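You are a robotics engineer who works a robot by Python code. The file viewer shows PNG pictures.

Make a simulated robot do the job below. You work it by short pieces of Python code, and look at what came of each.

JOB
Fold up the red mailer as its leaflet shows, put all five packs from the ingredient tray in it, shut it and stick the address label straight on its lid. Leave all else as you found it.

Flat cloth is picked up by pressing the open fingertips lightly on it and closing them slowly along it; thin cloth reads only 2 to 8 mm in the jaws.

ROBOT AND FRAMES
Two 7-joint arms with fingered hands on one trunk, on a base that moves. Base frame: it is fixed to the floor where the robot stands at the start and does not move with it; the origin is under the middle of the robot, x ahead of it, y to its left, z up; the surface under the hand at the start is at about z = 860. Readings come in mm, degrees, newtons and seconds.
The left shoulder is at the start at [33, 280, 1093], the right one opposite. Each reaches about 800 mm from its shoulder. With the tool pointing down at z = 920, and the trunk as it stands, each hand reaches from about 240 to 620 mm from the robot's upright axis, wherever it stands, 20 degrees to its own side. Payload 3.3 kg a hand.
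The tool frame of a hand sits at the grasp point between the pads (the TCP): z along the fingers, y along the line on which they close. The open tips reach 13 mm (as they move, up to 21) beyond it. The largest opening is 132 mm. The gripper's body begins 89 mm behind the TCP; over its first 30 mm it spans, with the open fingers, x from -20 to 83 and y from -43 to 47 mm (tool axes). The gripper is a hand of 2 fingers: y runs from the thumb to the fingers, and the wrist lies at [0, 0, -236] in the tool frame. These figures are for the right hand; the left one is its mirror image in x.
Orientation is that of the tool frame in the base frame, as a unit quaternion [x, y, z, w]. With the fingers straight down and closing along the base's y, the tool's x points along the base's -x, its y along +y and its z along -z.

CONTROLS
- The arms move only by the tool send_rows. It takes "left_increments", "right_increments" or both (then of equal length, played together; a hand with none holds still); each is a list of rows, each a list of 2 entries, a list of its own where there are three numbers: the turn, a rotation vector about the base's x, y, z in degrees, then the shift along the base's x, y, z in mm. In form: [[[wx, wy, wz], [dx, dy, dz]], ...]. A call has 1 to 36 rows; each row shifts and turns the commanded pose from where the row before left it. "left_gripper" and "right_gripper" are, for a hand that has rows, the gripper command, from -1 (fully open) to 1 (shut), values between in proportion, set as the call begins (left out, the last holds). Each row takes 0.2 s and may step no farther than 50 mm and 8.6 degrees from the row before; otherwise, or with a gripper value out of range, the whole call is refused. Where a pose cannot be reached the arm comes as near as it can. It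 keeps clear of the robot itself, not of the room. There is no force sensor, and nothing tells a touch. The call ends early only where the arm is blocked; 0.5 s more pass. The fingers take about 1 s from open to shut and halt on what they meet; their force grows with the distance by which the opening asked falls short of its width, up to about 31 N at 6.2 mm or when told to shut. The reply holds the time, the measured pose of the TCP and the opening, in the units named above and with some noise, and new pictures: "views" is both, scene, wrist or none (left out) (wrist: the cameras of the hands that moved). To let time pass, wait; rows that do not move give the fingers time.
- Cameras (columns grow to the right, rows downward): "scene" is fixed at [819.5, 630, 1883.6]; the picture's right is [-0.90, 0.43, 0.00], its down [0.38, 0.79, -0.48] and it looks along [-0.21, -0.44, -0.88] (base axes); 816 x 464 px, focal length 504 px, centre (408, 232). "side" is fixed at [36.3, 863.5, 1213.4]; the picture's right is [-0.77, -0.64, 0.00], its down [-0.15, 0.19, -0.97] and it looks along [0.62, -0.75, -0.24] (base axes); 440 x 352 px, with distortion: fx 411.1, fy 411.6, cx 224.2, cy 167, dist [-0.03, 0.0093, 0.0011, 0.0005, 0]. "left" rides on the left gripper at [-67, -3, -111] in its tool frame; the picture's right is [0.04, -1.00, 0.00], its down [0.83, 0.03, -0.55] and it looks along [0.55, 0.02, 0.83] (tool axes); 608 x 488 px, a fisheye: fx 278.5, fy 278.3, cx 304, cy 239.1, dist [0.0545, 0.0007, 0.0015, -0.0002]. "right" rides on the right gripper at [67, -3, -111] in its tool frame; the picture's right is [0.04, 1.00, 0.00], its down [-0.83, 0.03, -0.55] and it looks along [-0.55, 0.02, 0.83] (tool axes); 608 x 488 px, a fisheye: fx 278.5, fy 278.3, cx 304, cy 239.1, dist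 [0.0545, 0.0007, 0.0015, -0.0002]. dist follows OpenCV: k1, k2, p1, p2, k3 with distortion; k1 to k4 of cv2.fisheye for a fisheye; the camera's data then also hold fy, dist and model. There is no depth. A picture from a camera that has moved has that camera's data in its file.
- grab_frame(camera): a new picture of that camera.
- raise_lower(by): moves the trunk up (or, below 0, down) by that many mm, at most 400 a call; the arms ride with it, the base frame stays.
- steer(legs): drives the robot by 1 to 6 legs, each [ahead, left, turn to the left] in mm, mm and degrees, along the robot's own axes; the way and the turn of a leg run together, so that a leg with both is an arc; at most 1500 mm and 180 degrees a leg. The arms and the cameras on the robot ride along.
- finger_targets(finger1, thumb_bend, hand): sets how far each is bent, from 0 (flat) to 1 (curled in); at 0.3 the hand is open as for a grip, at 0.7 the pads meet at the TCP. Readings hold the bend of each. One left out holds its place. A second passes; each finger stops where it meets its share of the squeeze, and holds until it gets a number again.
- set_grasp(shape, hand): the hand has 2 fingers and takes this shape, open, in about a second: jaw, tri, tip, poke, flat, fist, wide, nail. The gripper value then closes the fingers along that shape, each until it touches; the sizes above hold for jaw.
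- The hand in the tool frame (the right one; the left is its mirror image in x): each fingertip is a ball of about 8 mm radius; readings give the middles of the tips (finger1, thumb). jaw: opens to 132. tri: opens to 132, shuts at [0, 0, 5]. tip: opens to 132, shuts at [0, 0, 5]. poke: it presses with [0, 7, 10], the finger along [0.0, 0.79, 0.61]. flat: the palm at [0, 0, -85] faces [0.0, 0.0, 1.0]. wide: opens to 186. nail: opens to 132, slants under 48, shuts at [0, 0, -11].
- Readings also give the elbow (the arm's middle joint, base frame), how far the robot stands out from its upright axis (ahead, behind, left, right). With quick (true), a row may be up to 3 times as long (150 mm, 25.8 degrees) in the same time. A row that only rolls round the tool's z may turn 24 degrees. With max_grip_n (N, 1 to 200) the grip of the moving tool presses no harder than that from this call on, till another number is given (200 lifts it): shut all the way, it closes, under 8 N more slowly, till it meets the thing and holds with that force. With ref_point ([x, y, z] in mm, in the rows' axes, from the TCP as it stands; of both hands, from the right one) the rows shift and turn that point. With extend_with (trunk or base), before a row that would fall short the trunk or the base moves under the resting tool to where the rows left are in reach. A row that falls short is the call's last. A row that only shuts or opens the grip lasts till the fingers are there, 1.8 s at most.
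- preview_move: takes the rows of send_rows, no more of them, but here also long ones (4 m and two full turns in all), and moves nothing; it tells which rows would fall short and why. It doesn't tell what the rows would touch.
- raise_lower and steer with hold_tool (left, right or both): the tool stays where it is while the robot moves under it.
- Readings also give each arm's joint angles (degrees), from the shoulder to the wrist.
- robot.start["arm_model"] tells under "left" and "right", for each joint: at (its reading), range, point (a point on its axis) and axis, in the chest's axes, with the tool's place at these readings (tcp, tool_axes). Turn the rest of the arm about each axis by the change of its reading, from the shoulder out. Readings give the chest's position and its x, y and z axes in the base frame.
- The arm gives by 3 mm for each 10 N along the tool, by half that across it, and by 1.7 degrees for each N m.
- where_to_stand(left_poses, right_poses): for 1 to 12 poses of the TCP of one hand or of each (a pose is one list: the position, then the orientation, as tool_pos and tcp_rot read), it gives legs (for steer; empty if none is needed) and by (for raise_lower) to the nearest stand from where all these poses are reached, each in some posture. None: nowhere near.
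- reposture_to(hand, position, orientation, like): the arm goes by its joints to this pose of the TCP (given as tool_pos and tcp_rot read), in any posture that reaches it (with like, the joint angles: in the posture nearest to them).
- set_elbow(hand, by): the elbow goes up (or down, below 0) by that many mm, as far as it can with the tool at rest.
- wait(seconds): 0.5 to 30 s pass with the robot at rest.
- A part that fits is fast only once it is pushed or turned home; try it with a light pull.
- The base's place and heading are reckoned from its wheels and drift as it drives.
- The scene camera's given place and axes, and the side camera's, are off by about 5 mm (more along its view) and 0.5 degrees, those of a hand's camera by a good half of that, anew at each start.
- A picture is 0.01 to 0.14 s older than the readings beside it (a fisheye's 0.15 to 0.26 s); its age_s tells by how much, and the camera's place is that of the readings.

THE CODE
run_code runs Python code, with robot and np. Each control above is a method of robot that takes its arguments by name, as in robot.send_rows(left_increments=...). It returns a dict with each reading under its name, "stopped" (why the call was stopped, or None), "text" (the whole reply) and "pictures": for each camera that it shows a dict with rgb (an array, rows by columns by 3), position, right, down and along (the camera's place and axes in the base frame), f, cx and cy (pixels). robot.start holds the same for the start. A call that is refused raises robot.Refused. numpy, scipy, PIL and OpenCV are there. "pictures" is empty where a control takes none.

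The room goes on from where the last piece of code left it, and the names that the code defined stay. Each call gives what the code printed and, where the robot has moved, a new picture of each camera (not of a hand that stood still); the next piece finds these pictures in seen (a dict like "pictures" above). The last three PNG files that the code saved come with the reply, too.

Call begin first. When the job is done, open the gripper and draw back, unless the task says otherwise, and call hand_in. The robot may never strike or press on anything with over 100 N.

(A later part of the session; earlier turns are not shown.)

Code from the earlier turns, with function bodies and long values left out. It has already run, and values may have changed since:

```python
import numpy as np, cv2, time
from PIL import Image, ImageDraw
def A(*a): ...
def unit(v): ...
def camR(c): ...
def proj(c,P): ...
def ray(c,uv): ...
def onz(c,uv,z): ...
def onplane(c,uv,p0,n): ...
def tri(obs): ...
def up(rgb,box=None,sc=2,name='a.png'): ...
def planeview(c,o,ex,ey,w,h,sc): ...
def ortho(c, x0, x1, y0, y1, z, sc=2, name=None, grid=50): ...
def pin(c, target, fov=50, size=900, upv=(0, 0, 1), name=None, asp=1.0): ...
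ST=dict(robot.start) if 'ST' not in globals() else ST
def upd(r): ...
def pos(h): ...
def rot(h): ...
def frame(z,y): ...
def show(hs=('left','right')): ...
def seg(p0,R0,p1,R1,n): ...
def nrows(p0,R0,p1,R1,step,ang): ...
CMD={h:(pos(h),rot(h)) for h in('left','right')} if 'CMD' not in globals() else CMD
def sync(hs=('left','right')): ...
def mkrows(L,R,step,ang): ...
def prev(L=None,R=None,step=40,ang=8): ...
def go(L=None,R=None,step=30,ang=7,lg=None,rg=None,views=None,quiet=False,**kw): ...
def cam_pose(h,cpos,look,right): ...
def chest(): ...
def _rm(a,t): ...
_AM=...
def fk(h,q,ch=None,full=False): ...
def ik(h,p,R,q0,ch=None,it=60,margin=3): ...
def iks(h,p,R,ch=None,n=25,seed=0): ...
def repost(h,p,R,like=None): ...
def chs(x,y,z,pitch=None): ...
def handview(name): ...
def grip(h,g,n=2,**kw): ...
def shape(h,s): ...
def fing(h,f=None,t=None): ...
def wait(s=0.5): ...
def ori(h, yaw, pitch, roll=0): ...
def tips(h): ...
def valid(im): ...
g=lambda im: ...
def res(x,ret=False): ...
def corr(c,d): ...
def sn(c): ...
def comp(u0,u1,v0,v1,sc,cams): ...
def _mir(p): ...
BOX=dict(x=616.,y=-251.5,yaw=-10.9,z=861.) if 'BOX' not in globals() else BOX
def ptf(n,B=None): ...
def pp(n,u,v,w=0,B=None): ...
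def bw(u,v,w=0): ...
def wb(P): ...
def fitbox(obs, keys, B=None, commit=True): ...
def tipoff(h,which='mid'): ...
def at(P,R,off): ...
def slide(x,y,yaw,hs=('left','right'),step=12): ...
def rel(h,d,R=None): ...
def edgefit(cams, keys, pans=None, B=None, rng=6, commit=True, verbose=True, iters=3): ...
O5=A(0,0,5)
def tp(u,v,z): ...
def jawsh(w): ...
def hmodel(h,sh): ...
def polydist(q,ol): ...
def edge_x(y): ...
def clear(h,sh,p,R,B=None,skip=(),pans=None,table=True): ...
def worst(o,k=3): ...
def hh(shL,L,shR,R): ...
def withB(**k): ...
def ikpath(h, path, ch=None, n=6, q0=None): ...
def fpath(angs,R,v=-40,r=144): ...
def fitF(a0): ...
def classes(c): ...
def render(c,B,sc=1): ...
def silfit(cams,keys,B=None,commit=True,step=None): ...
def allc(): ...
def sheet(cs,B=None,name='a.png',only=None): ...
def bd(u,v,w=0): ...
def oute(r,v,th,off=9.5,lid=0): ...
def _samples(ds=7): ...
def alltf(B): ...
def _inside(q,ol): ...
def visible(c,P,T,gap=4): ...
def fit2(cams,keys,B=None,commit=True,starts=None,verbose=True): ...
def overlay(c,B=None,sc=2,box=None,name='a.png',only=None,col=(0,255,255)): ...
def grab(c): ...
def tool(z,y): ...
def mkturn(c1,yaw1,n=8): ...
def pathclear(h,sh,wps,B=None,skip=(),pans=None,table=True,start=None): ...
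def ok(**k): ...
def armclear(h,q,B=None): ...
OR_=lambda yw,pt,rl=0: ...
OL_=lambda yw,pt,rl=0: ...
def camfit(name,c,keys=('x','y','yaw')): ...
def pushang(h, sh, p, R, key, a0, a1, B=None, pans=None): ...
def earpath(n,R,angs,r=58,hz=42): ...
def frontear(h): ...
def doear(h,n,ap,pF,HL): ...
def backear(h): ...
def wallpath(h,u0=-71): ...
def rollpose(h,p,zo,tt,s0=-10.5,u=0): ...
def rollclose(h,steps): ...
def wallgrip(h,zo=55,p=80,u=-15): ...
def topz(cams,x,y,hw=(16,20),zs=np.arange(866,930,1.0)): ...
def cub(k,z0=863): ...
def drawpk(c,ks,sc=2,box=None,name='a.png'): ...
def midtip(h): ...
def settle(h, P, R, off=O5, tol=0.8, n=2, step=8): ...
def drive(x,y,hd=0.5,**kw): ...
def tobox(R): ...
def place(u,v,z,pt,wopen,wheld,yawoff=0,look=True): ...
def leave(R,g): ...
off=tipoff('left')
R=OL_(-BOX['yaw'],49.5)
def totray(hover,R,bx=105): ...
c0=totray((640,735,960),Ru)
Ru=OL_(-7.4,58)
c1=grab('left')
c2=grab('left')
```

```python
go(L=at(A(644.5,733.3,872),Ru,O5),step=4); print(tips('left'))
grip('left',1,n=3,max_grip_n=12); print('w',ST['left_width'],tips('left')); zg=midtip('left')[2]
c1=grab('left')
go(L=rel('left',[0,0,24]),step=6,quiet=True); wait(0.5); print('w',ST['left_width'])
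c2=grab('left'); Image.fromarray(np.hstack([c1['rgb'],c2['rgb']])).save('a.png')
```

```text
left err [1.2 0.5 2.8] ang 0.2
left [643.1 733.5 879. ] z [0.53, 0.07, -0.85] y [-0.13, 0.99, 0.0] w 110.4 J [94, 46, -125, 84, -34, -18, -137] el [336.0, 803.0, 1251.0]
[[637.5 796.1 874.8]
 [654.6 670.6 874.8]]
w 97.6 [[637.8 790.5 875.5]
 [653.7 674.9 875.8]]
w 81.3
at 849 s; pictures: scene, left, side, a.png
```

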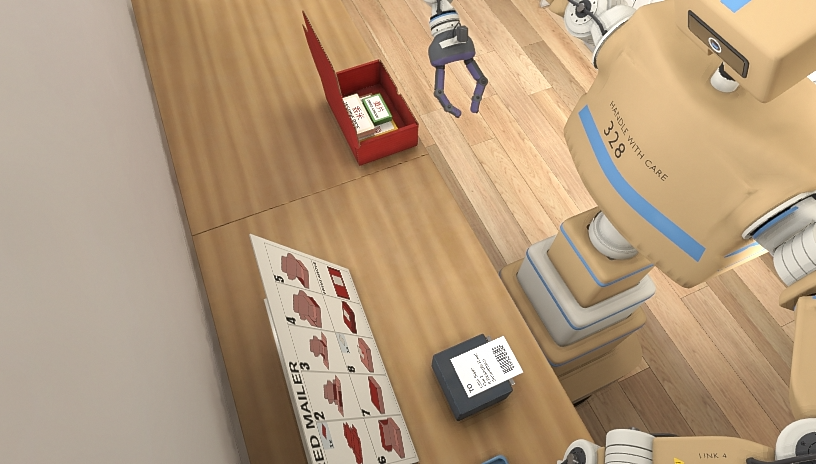

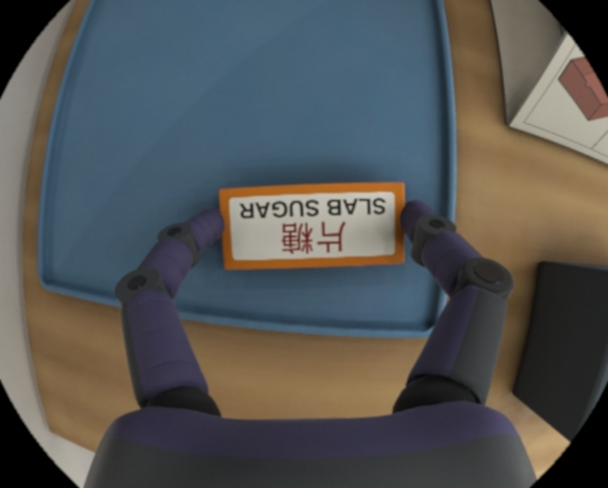

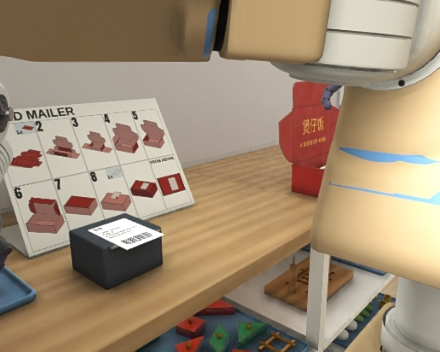

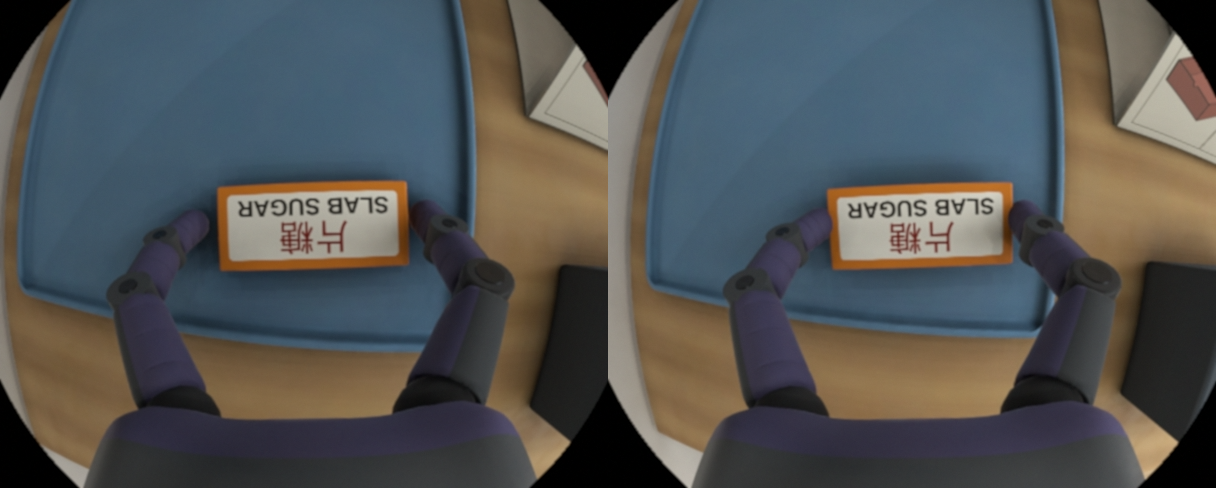

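```python
go(L=rel('left',[0,0,-10]),step=6,quiet=True)
rows=[[[0,0,0],d] for d in([20,0,0],[-20,0,0],[0,20,0],[0,-20,0],[0,0,25],[0,0,-25],[0,0,25],[0,0,-25],[0,0,10])]
upd(robot.send_rows(left_increments=rows)); wait(1.5); print(ST['left_width'])
c3=grab('left'); cr=grab('side')
Image.fromarray(np.hstack([np.array(up(c,(190,160,440,300),3,None)) for c in (c2,c3)])).save('a.png'); up(grab('right'),(340,0,440,70),8,'b.png');
```

```text
81.1
at 853 s; pictures: scene, side, a.png, b.png
```

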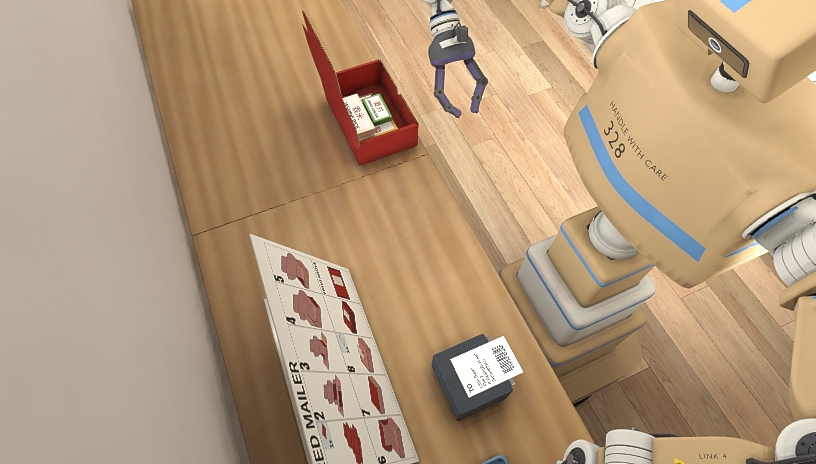

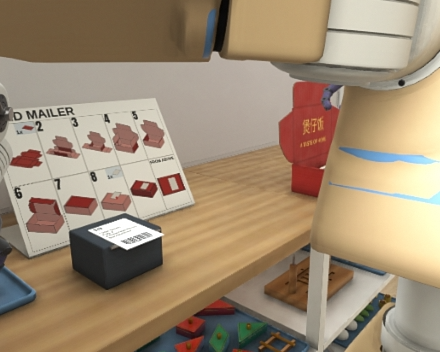

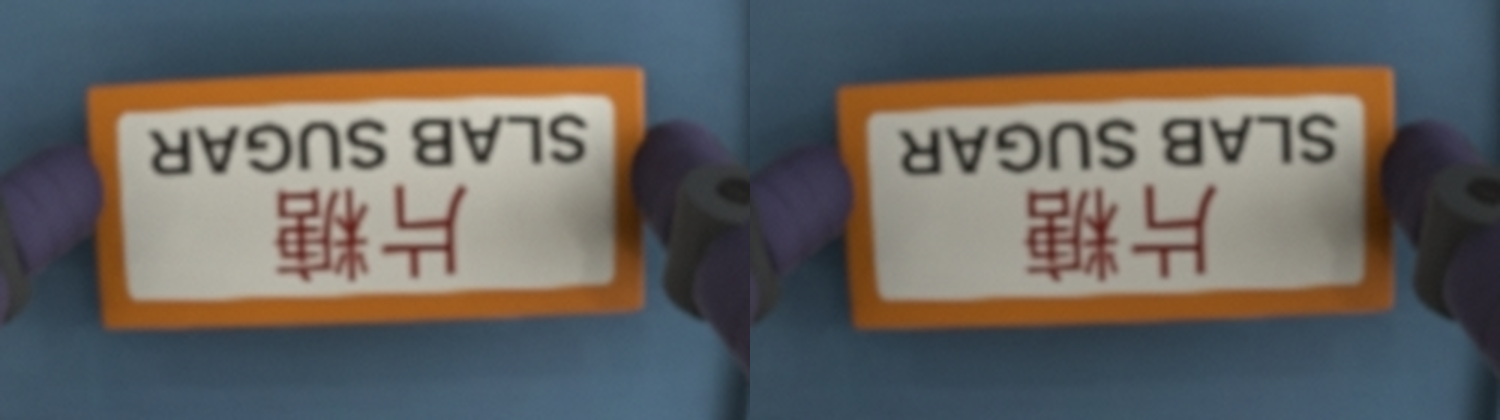

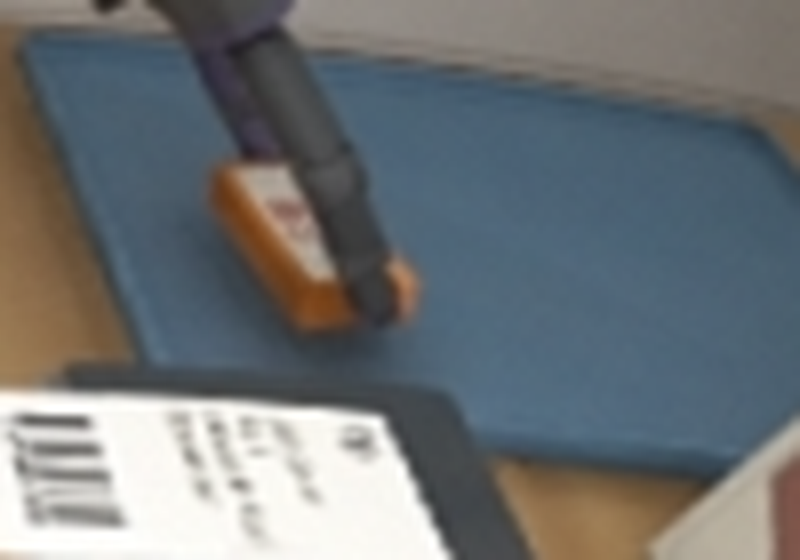

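```python
go(L=rel('left',[0,0,100]),step=15,quiet=True)
cs=tobox(OL_(0,58)); print(ST['left_width'])
```

```text
left err [-0.4  2.3 11. ] ang 0.3
left err [ 2.   1.5 11.3] ang 0.3
leg [ -28. -685.    0.] stopped None base [94.3, -372.2, 1.9] chest [101.1, -371.9, 1253.4] out [408.0, 310.0, 386.0, 636.0]
left [ 482.1 -214.7 1048.4] z [0.53, 0.0, -0.85] y [-0.01, 1.0, -0.0] w 81.0 J [127, 12, -113, 133, -70, -12, -63] el [349.0, -48.0, 1416.0]
{'x': 528.5, 'y': -214.2, 'yaw': 1.9} score [1.39, 1.39, 1.39, 1.39, 1.39]
81.0
at 862 s; pictures: scene, right, left, side, a.png, b.png
```

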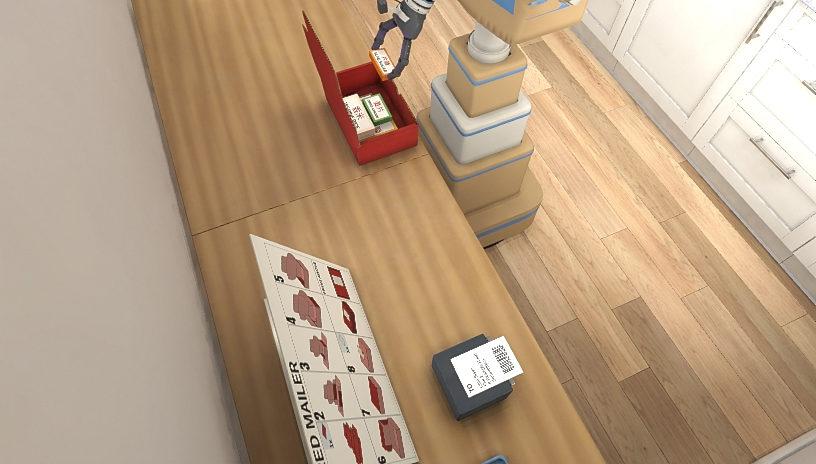

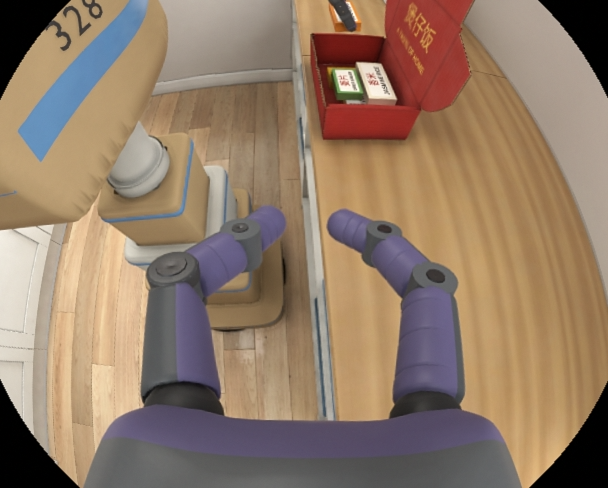

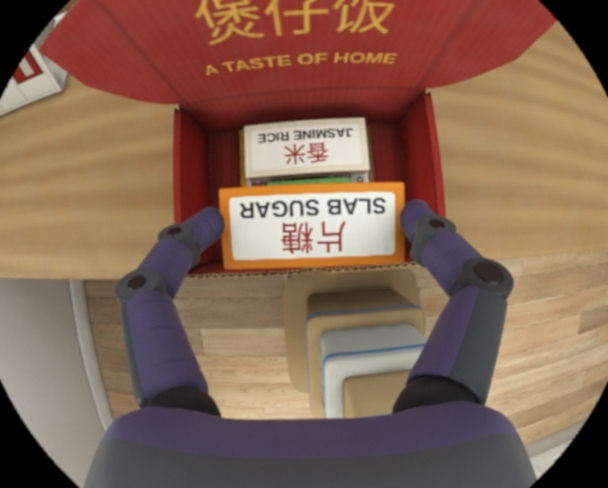

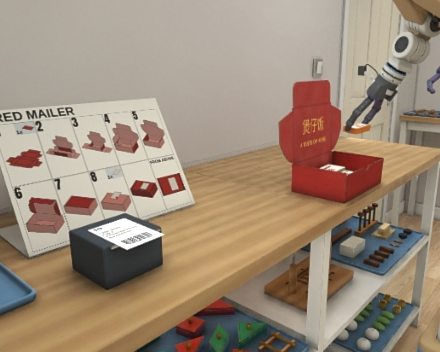

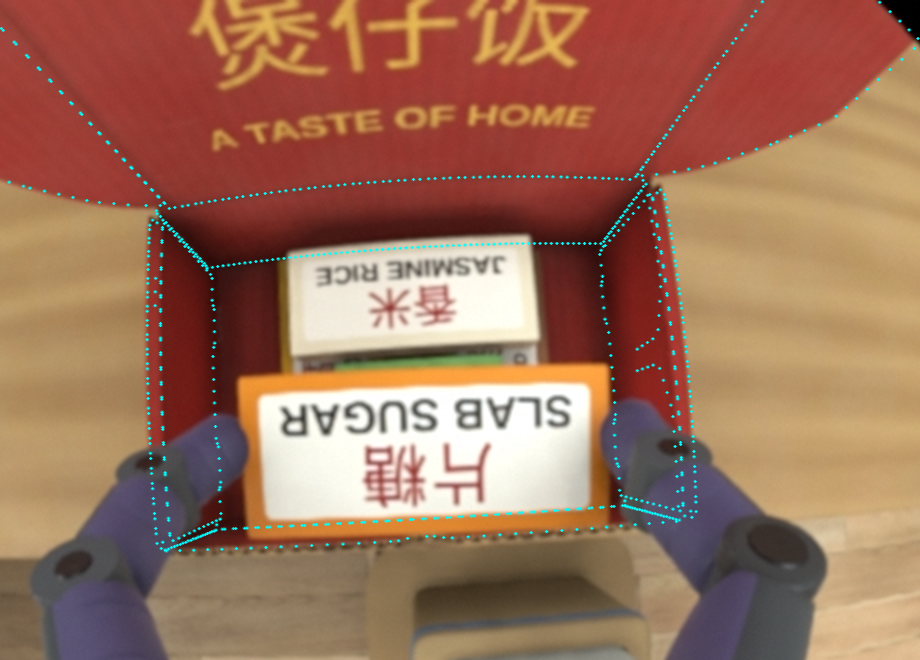

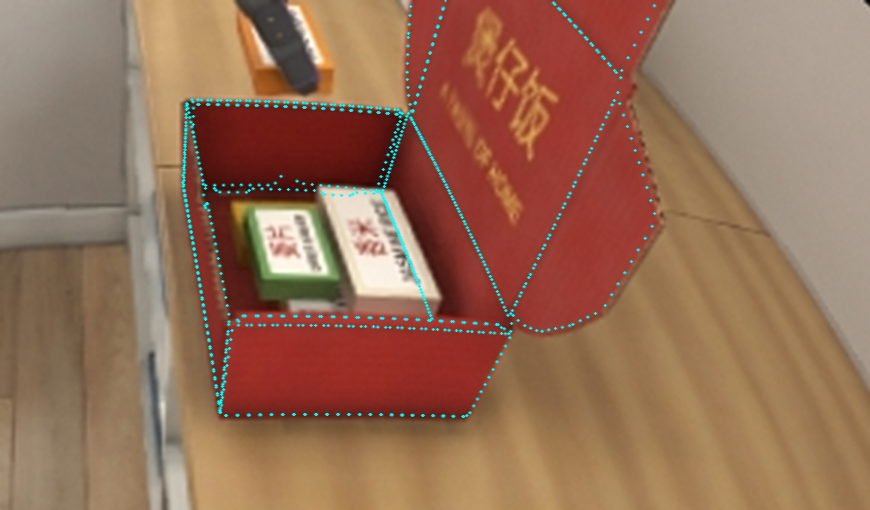

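```python
R=place(37,0,925,58,100,85)
for i in range(4):
    go(L=rel('left',[0,0,-2]),step=3,quiet=True); e=CMD['left'][0]-pos('left'); print(midtip('left'),e)
    if e[2]<-2: break
c2=grab('right'); up(c2,(290,20,460,150),5,'b.png');
```

```text
[(71.7, 'lid', 'ttip'), (38.9, 'lid', 'cam'), (37.2, 'lid', 'cam')] [(36.9, 'IL', 'f2'), (36.9, 'SL', 'f2')]
settled [ 565.5 -212.8  924.8]
cmd-meas [ 0.1  2.1 -1.7]
[ 565.1 -212.6  923. ] [ 0.5  1.9 -1.9]
[ 564.8 -213.   921.9] [ 0.8  2.3 -2.8]
at 867 s; pictures: scene, left, side, b.png
```

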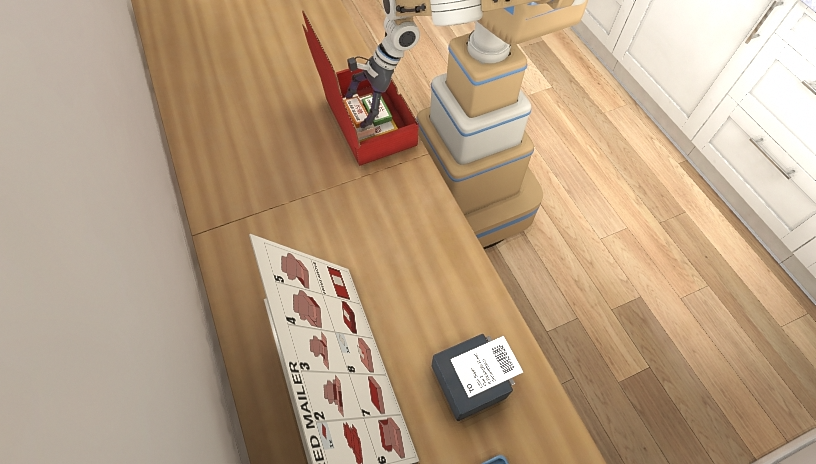

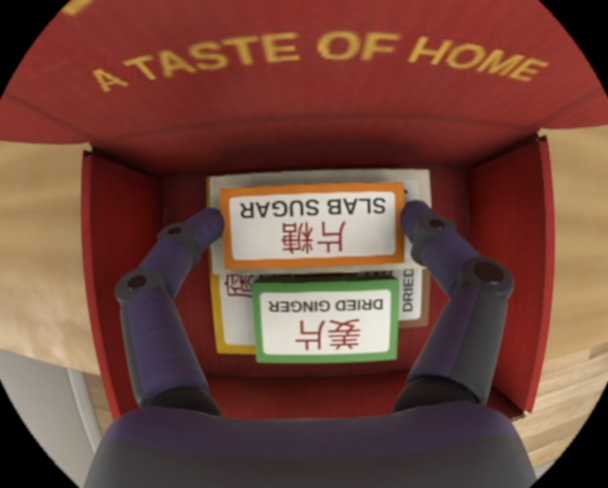

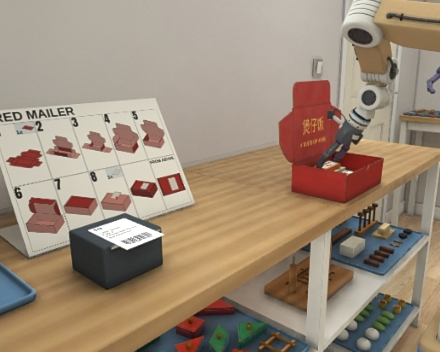

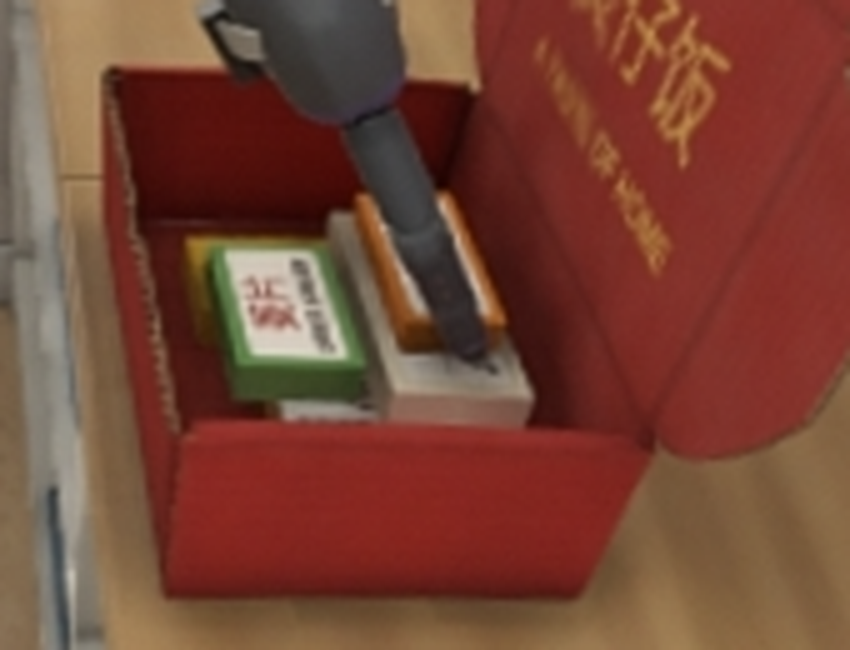

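```python
go(L=rel('left',[0,0,-2]),step=3,quiet=True); print(midtip('left'),CMD['left'][0]-pos('left'))
V=leave(R,-0.6)
c2=grab('right'); up(c2,(290,20,460,150),5,'b.png');
for u,v,hw in((37,0,(12,25)),(-21,0,(14,25))): x,y,_=tp(u,v,0); print(topz(list(V)+[c2],x,y,hw=hw))
```

```text
[ 565.8 -211.6  919.7] [-0.2  0.9 -2.6]
106.7
(np.float64(920.0), np.float64(0.75))
(np.float64(900.0), np.float64(0.78))
at 872 s; pictures: scene, left, side, a.png, b.png
```

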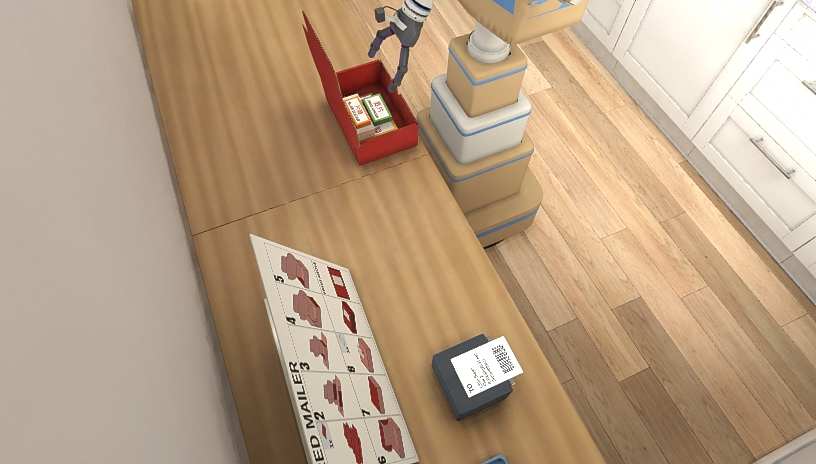

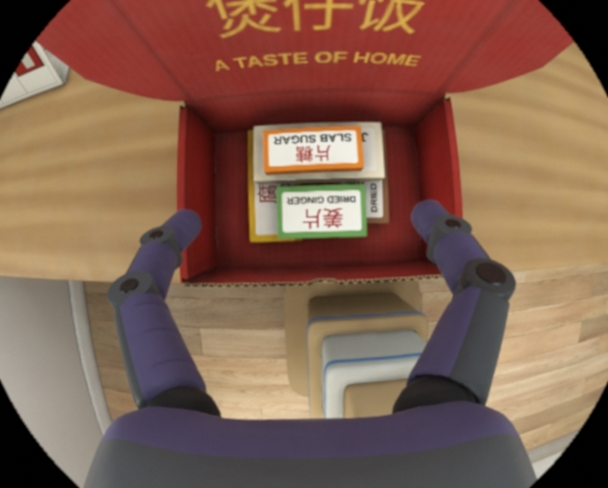

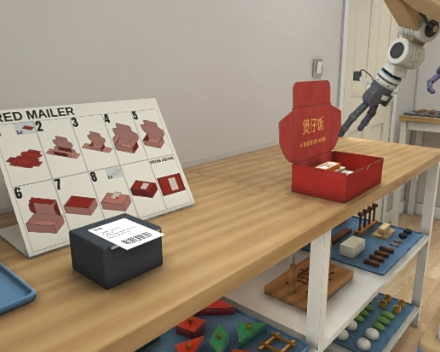

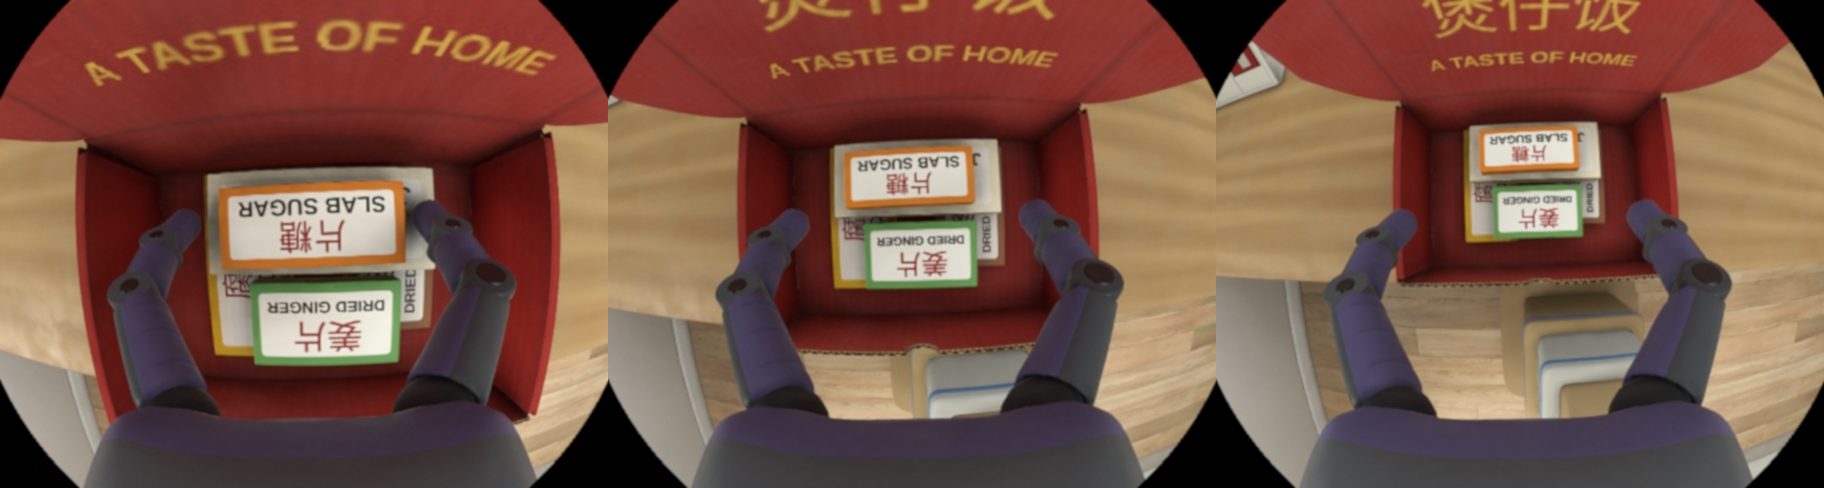

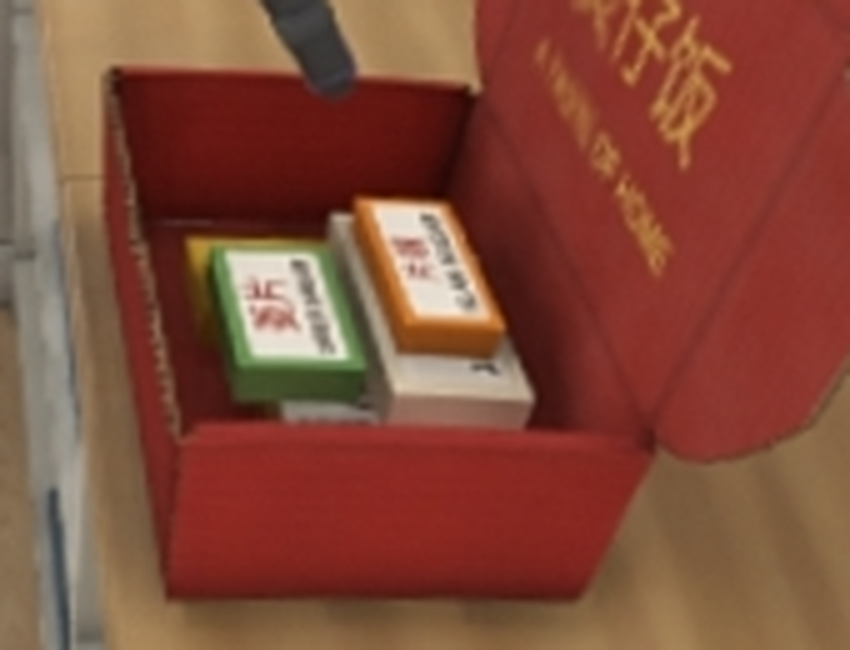

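```python
src='''
def lidang(B=None):
    B=B or BOX; return B['B']+B['lid']-90      # lid's lean from vertical, + toward the front
def flap_pt(h,s,d,phi,th,B=None):
    b=dict(B or BOX); k='WL' if h=='left' else 'WR'; sg=1 if h=='left' else -1
    b[k]=phi; b['lid']=th+90-b['B']; return pp(k,156.5+s,sg*(113+d),0,b)
def tuck_pt(d,v,psi,th,w=0,B=None):
    b=dict(B or BOX); b['T']=psi; b['lid']=th+90-b['B']; return pp('T',313+d,v,w,b)
def OB(h,yin,pt,rl=0):
    return (OL_(yin-BOX['yaw'],pt,rl) if h=='left' else OR_(yin+BOX['yaw'],pt,rl))
'''
exec(src); open('h7.py','w').write(src)
print(np.round(OB('left',0,0).as_matrix(),2),np.round(OB('right',0,0).as_matrix(),2))
def flappath(h,y0,y1,p0,p1,s=112,d=47):
    P=[]
    for t in np.linspace(0,1,6): P.append(at(flap_pt(h,s,d,95*t,0),OB(h,y0+(y1-y0)*t,p0),O5))
    for t in np.linspace(0,1,4)[1:]: P.append(at(flap_pt(h,s,d,95,58*t),OB(h,y1,p0+(p1-p0)*t),O5))
    return P
t0=time.time()
for bx in (-120,-40,40):
    for cz in (1150,1280):
        o=[]
        for y0 in (85,65):
            o.append(ikpath('left',flappath('left',y0,0,20,8),chs(bx,BOX['y']-20,cz),n=8))
        print(bx,cz,o)
print(time.time()-t0)
```

```text
[[ 0. -0.  1.]
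 [ 0.  1.  0.]
 [-1.  0.  0.]] [[-0.  0.  1.]
 [ 0. -1.  0.]
 [ 1.  0.  0.]]
-120 1150 [(-99, None), (-99, None)]
-120 1280 [(-99, None), (-99, None)]
-40 1150 [(-99, None), (8, [104, 33, -130, 52, 21, 46, -160])]
-40 1280 [(-99, None), (15, [78, 19, -86, 17, -34, 57, 138])]
40 1150 [(-99, None), (-99, None)]
40 1280 [(-99, None), (-99, None)]
8.956320762634277
at 872 s; pictures: none, as the robot has not moved
```

```python
def flappath(h,y0,y1,p0,p1,s=112,d=47,rl=0):
    P=[]
    for t in np.linspace(0,1,6): P.append(at(flap_pt(h,s,d,95*t,0),OB(h,y0+(y1-y0)*t,p0,rl),O5))
    for t in np.linspace(0,1,4)[1:]: P.append(at(flap_pt(h,s,d,95,58*t),OB(h,y1,p0+(p1-p0)*t,rl),O5))
    return P
def track(h,path,ch,n=10):
    # follow a path from every start family; return list of (min margin, qs)
    rg=_AM[h][5]; res=[]; mid=len(path)//2
    for m,q0,el in iks(h,*path[mid],ch=ch,n=n):
        for mg in (14,8,3):
            qs={}; good=True
            for idx in (range(mid,len(path)),range(mid-1,-1,-1)):
                q=q0 if idx.start==mid else qs[mid][0]
                for i in idx:
                    q,e,el=ik(h,*path[i],q,ch,margin=mg,it=50); qs[i]=(q,el)
                    if e>1: good=False;break
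                if not good: break
            if good: res.append((mg,[qs[i] for i in range(len(path))])); break
    return sorted(res,key=lambda t:-t[0])
t0=time.time()
for rl in (0,180):
  for bx in (-100,-40,20):
    for cz in (1170,1280):
        for y0 in (80,62):
            r=track('left',flappath('left',y0,0,20,8,rl=rl),chs(bx,BOX['y']-20,cz),n=6)
            print(rl,bx,cz,y0,[(m,np.round(q[0][0]).astype(int).tolist(),np.round(q[-1][0]).astype(int).tolist()) for m,q in r[:1]])
print(time.time()-t0)
```

```text
0 -100 1170 80 []
0 -100 1170 62 []
0 -100 1280 80 []
0 -100 1280 62 []
0 -40 1170 80 []
0 -40 1170 62 [(8, [103, 34, -131, 57, 20, 39, -162], [71, 17, -91, 108, -75, -104, -104])]
0 -40 1280 80 []
0 -40 1280 62 [(3, [82, 27, -128, 37, 32, 43, -161], [82, 2, -144, 94, -6, -94, -120])]
0 20 1170 80 [(3, [99, 35, -126, 49, 26, 63, -164], [80, 19, -112, 124, -30, -112, -130])]
0 20 1170 62 []
0 20 1280 80 []
0 20 1280 62 []
180 -100 1170 80 []
180 -100 1170 62 []
180 -100 1280 80 []
180 -100 1280 62 []
180 -40 1170 80 []
180 -40 1170 62 [(14, [83, 30, -56, 40, -60, 28, -48], [87, 17, -116, 113, -30, -99, 55])]
180 -40 1280 80 []
180 -40 1280 62 [(14, [77, 21, -70, 19, -49, 45, -56], [19, 8, -67, 87, 63, -25, -78])]
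180 20 1170 80 [(3, [95, 27, -90, 30, -57, 66, -52], [80, 19, -112, 124, -30, -112, 50])]
180 20 1170 62 [(3, [62, 29, -10, 66, -81, -3, -49], [80, 19, -112, 124, -30, -112, 50])]
180 20 1280 80 [(14, [80, 20, -100, 16, -34, 76, -45], [6, 8, -62, 99, 65, -18, -90])]
180 20 1280 62 [(14, [52, 30, -21, 58, -68, 7, -63], [7, 8, -63, 99, 65, -18, -90])]
19.4830379486084
at 872 s; pictures: none, as the robot has not moved
```

```python
def clr_flap(h,yin,pt,phi,th,rl=0,s=112,d=47,psi=60,sh=None):
    B=withB(WL=phi,WR=phi,lid=th+90-BOX['B'],T=psi); k='WL' if h=='left' else 'WR'
    return worst(clear(h,sh if sh is not None else jawsh(3),*at(flap_pt(h,s,d,phi,th),OB(h,yin,pt,rl),O5),B,skip=[(k,'ftip'),(k,'ttip'),(k,'f3'),(k,'t3')]),1)[0]
for y1 in (0,10,20):
    for pt in (10,20,30,40):
        print(y1,pt,[clr_flap('left',y1,pt,95,th) for th in (0,30,45,55)])
t0=time.time()
for rl in (0,):
  for bx in (-30,30,90):
    for cz in (1170,1270):
        for (y0,y1,p0,p1) in ((70,15,35,25),(62,15,45,20)):
            r=track('left',flappath('left',y0,y1,p0,p1,rl=rl),chs(bx,BOX['y']-17,cz),n=6)
            print(rl,bx,cz,y0,[(m,np.round(q[0][0]).astype(int).tolist(),np.round(q[-1][0]).astype(int).tolist()) for m,q in r[:1]])
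print(time.time()-t0)
```

```text
0 10 [(5.5, 'WL', 't2'), (5.8, 'WL', 't2'), (6.1, 'WL', 't2'), (6.4, 'WL', 't2')]
0 20 [(5.6, 'WL', 't2'), (6.0, 'WL', 't2'), (6.4, 'WL', 't2'), (-3.6, 'T', 't1')]
0 30 [(5.7, 'WL', 't2'), (6.2, 'WL', 't2'), (-3.6, 'T', 't1'), (-10.4, 'T', 't1')]
0 40 [(5.8, 'WL', 't2'), (3.3, 'T', 't1'), (-10.4, 'T', 't1'), (-10.7, 'T', 't1')]
10 10 [(2.1, 'WL', 't2'), (2.4, 'WL', 't2'), (2.8, 'WL', 't2'), (3.0, 'WL', 't2')]
10 20 [(2.3, 'WL', 't2'), (2.7, 'WL', 't2'), (3.1, 'WL', 't2'), (-2.7, 'T', 't1')]
10 30 [(2.6, 'WL', 't2'), (3.2, 'WL', 't2'), (-1.9, 'T', 't1'), (-8.4, 'T', 't1')]
10 40 [(3.0, 'WL', 't2'), (3.7, 'WL', 't2'), (-9.1, 'T', 't1'), (-8.7, 'T', 't1')]
20 10 [(-1.5, 'WL', 't2'), (-1.4, 'WL', 't2'), (-0.8, 'WL', 't2'), (-0.3, 'WL', 't2')]
20 20 [(-1.3, 'WL', 't2'), (-0.9, 'WL', 't2'), (-0.2, 'WL', 't2'), (0.2, 'WL', 't2')]
20 30 [(-0.9, 'WL', 't2'), (-0.2, 'WL', 't2'), (0.5, 'WL', 't2'), (-8.2, 'T', 't1')]
20 40 [(-0.2, 'WL', 't2'), (0.7, 'WL', 't2'), (-8.0, 'T', 't1'), (-7.5, 'T', 't1')]
0 -30 1170 70 [(8, [108, 25, -135, 43, 9, 58, -164], [86, 33, -98, 122, -43, -70, -135])]
0 -30 1170 62 [(8, [117, 22, -139, 52, -7, 50, -164], [111, 17, -136, 123, -25, -73, -113])]
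0 -30 1270 70 [(3, [91, 22, -132, 33, 12, 57, -169], [86, 23, -138, 109, 26, -67, -168])]
0 -30 1270 62 []
0 30 1170 70 []
0 30 1170 62 []
0 30 1270 70 []
0 30 1270 62 [(3, [113, 31, -142, 77, -3, 28, -169], [93, 4, -144, 118, -40, -90, -89])]
0 90 1170 70 []
0 90 1170 62 []
0 90 1270 70 []
0 90 1270 62 []
5.882124423980713
at 872 s; pictures: none, as the robot has not moved
```

```python
def flappath(h,y0,y1,p0,p1,s=112,d=52,rl=180,thm=56,pm=None):
    P=[]; pm=p0 if pm is None else pm
    for t in np.linspace(0,1,6): P.append(at(flap_pt(h,s,d,95*t,0),OB(h,y0+(y1-y0)*t,p0+(pm-p0)*t,rl),O5))
    for t in np.linspace(0,1,4)[1:]: P.append(at(flap_pt(h,s,d,95,thm*t),OB(h,y1,pm+(p1-pm)*t,rl),O5))
    return P
t0=time.time()
for bx in (-10,25,60):
    for cz in (1230,1290):
        for (y0,y1,p0,pm,p1) in ((72,10,25,25,12),(72,10,35,35,14)):
            r=track('left',flappath('left',y0,y1,p0,p1,pm=pm),chs(bx,BOX['y']-17,cz),n=8)
            print(bx,cz,p0,[(m,np.round(q[0][0]).astype(int).tolist(),np.round(q[-1][0]).astype(int).tolist(),q[-1][1].round()) for m,q in r[:2]])
print(time.time()-t0)
for th in (0,30,45,56): print(th,clr_flap('left',10,12+13*(1-th/56),95,th,rl=180,d=52),clr_flap('right',10,12+13*(1-th/56),95,th,rl=180,d=52))
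```

```text
-10 1230 25 [(14, [88, 22, -88, 22, -54, 57, -52], [90, 9, -133, 113, -48, -95, 88], array([ 305.,   74., 1205.])), (14, [88, 22, -88, 22, -54, 57, -52], [90, 9, -133, 113, -48, -95, 88], array([ 305.,   74., 1205.]))]
-10 1230 35 [(14, [95, 25, -102, 35, -43, 53, -34], [89, 11, -128, 114, -55, -93, 90], array([ 304.,   82., 1201.])), (14, [94, 20, -98, 25, -53, 55, -44], [89, 11, -128, 114, -55, -93, 90], array([ 304.,   82., 1201.]))]
-10 1290 25 [(14, [81, 19, -95, 17, -40, 63, -46], [23, 22, -78, 99, 60, -33, -71], array([ 125.,  131., 1033.])), (14, [81, 19, -95, 17, -40, 63, -46], [34, 23, -95, 97, 70, -39, -64], array([ 165.,  137., 1056.]))]
-10 1290 35 [(14, [86, 17, -101, 19, -46, 58, -44], [35, 24, -96, 99, 70, -43, -64], array([ 171.,  139., 1061.])), (8, [87, 20, -101, 24, -43, 56, -41], [82, -1, -139, 100, -66, -92, 113], array([ 298.,   27., 1226.]))]
25 1230 25 [(8, [76, 33, -53, 44, -70, 29, -60], [81, 15, -123, 119, -52, -103, 81], array([ 330.,  102., 1166.])), (8, [82, 40, -77, 58, -47, 40, -39], [73, 18, -111, 118, -71, -106, 87], array([ 317.,  113., 1131.]))]
25 1230 35 []
25 1290 25 [(14, [73, 27, -56, 30, -70, 33, -71], [19, 22, -81, 105, 67, -31, -77], array([ 141.,  133., 1027.])), (14, [73, 28, -56, 31, -70, 33, -71], [4, 16, -58, 107, 50, -24, -86], array([  80.,  108., 1006.]))]
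25 1290 35 [(14, [84, 35, -91, 55, -43, 38, -37], [78, 7, -133, 108, -56, -101, 96], array([ 329.,   62., 1207.])), (14, [78, 28, -61, 37, -70, 25, -63], [77, 7, -132, 107, -58, -101, 97], array([ 328.,   63., 1204.]))]
60 1230 25 [(3, [68, 42, -48, 68, -64, 25, -47], [69, 20, -112, 124, -60, -112, 76], array([ 343.,  124., 1116.])), (3, [79, 49, -76, 75, -41, 34, -32], [69, 20, -112, 124, -60, -112, 76], array([ 343.,  124., 1116.]))]
60 1230 35 []
60 1290 25 [(14, [59, 36, -38, 58, -70, 19, -62], [3, 19, -67, 111, 60, -23, -89], array([ 107.,  121., 1008.])), (3, [60, 38, -45, 60, -65, 23, -58], [79, 4, -144, 113, -30, -108, 80], array([ 365.,   50., 1211.]))]
60 1290 35 [(8, [66, 35, -44, 60, -73, 12, -55], [77, 8, -136, 114, -41, -107, 83], array([ 362.,   68., 1202.]))]
8.5167555809021
0 (10.4, 'WL', 't2') (10.4, 'WR', 't2')
30 (10.3, 'WL', 't2') (10.3, 'WR', 't2')
45 (10.1, 'WL', 't2') (10.1, 'WR', 't2')
56 (10.0, 'WL', 't2') (10.0, 'WR', 't2')
at 872 s; pictures: none, as the robot has not moved
```

```python
drive(75,-229,hd=ST['robot x, y, heading'][2]); show()
p=A(470,60,1110)
w=[(A(470,-20,1080),OL_(20,50)),(p,OL_(35,40,0))]
assert ok(L=w); go(L=w,lg=0.35)
for sg in (1,-1):
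    w=[(p,OL_(35,40,sg*90)),(p,OL_(45,35,sg*180))]
    print(sg,prev(L=w).split('\n')[0][:200])
```

```text
leg [-15. 143.   0.] stopped None base [77.3, -225.9, 1.7] chest [82.2, -229.9, 1253.1] out [415.0, 309.0, 387.0, 637.0]
left [ 471.2  -63.1 1037. ] z [0.53, 0.02, -0.85] y [-0.03, 1.0, 0.0] w 106.7 J [125, 12, -115, 131, -70, -14, -64] el [336.0, 97.0, 1409.0]
right [ 380.8 -492.1 1126.2] z [0.05, 0.82, -0.57] y [1.0, -0.07, -0.0] w 19.3 J [36, 89, -18, 123, -58, 46, 152] el [144.0, -796.0, 1259.0]
left err [0.3 0.9 0.9] ang 0.2
left [ 470.3   60.9 1110.9] z [0.63, -0.44, -0.64] y [0.57, 0.82, 0.0] w 41.6 J [124, 83, -109, 138, -49, -4, -159] el [142.0, 338.0, 1280.0]
1 every row is in reach
-1 left hand would fall short: row 3, 4, 5, 6, 7, 8, 9, 10, 11, 12, 13, 14, 15, 16, 17, 18, 19, 20, 21, 22, 23, 24, 25 (row 3: joint 7 at its end (1 is at the shoulder); short by 2.0 mm and 8.0 degrees;
at 876 s; pictures: scene, right, left, side
```

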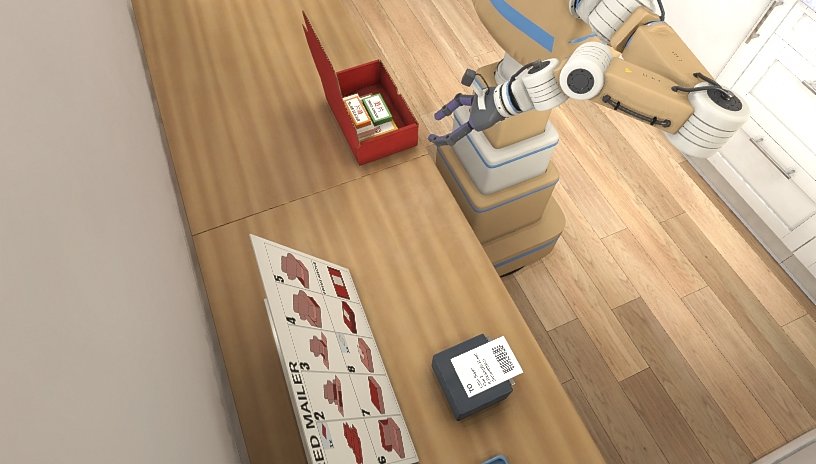

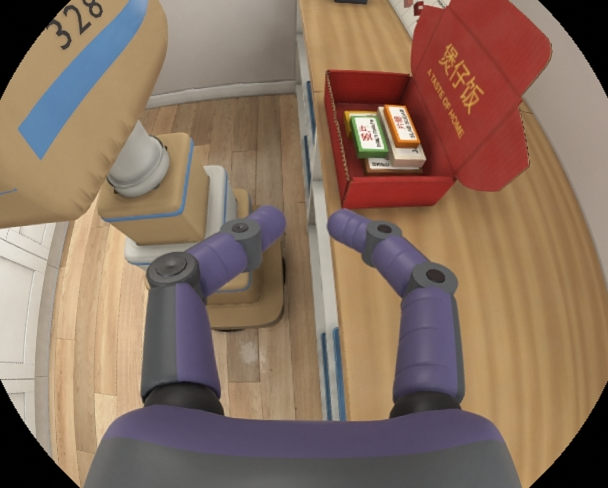

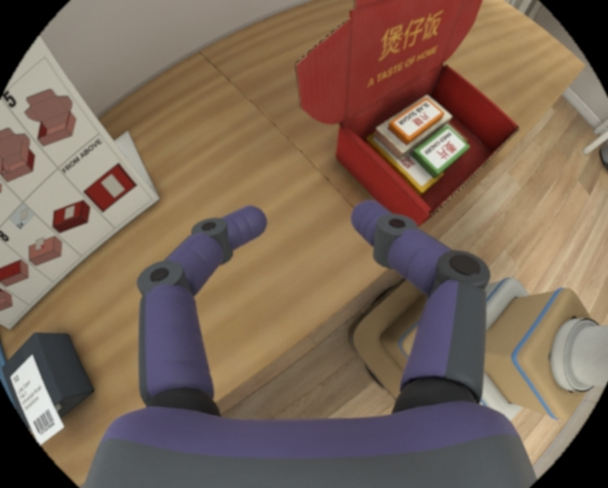

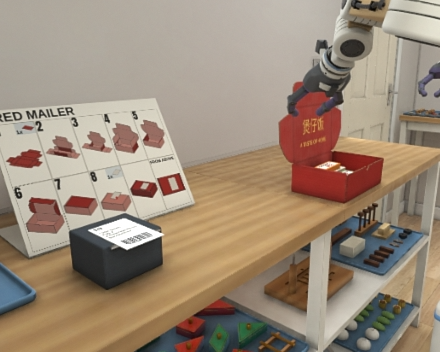

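```python
wl=[(p,OL_(35,40,90)),(p,OL_(45,35,180)),(A(570,45,1090),OB('left',75,30,180))]
wr=[(A(450,-470,1140),OR_(85,25)),(A(540,-440,1150),OB('right',85,15)),(tuck_pt(50,-185,0,0),OB('right',85,10))]
print(pathclear('left',jawsh(42),wl),pathclear('right',jawsh(42),wr))
if ok(L=wl,R=wr):
    go(L=wl,R=wr,rg=0.35); wait(0.5)
    cs=allc()
    fit2([cs[2],cs[3]],['x','y','yaw','lid','T','WL','WR'],commit=True,starts=[{},{'x':BOX['x']+5},{'y':BOX['y']-6}])
    overlay(cs[3],None,2,None,'a.png'); overlay(cs[2],None,2,None,'b.png')
```

```text
[(151.3, 'WL', 'ttip'), (151.1, 'WL', 'ttip'), (76.1, 'WL', 'ttip')] [(164.1, 'WR', 'f2'), (101.8, 'WR', 'ftip'), (69.4, 'T', 'ftip')]
left err [-0.8 -0.1 -0.4] ang 0.4
right err [-0.8  1.8  0.1] ang 0.4
left [ 569.2   44.9 1089.6] z [0.25, -0.83, -0.5] y [-0.96, -0.29, -0.0] w 42.8 J [105, 58, -116, 81, -23, 49, -22] el [258.0, 289.0, 1287.0]
right [ 617.8 -394.5 1144. ] z [0.05, 0.98, -0.18] y [1.0, -0.05, -0.0] w 42.0 J [86, 35, -78, 43, -62, 67, 122] el [367.0, -647.0, 1242.0]
{'x': 530.4, 'y': -213.4, 'yaw': 2.0, 'lid': -0.1, 'T': 1.1, 'WL': 1.3, 'WR': 2.2} score [1.38, 1.38, 1.37]
at 884 s; pictures: scene, right, left, side, a.png, b.png
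```

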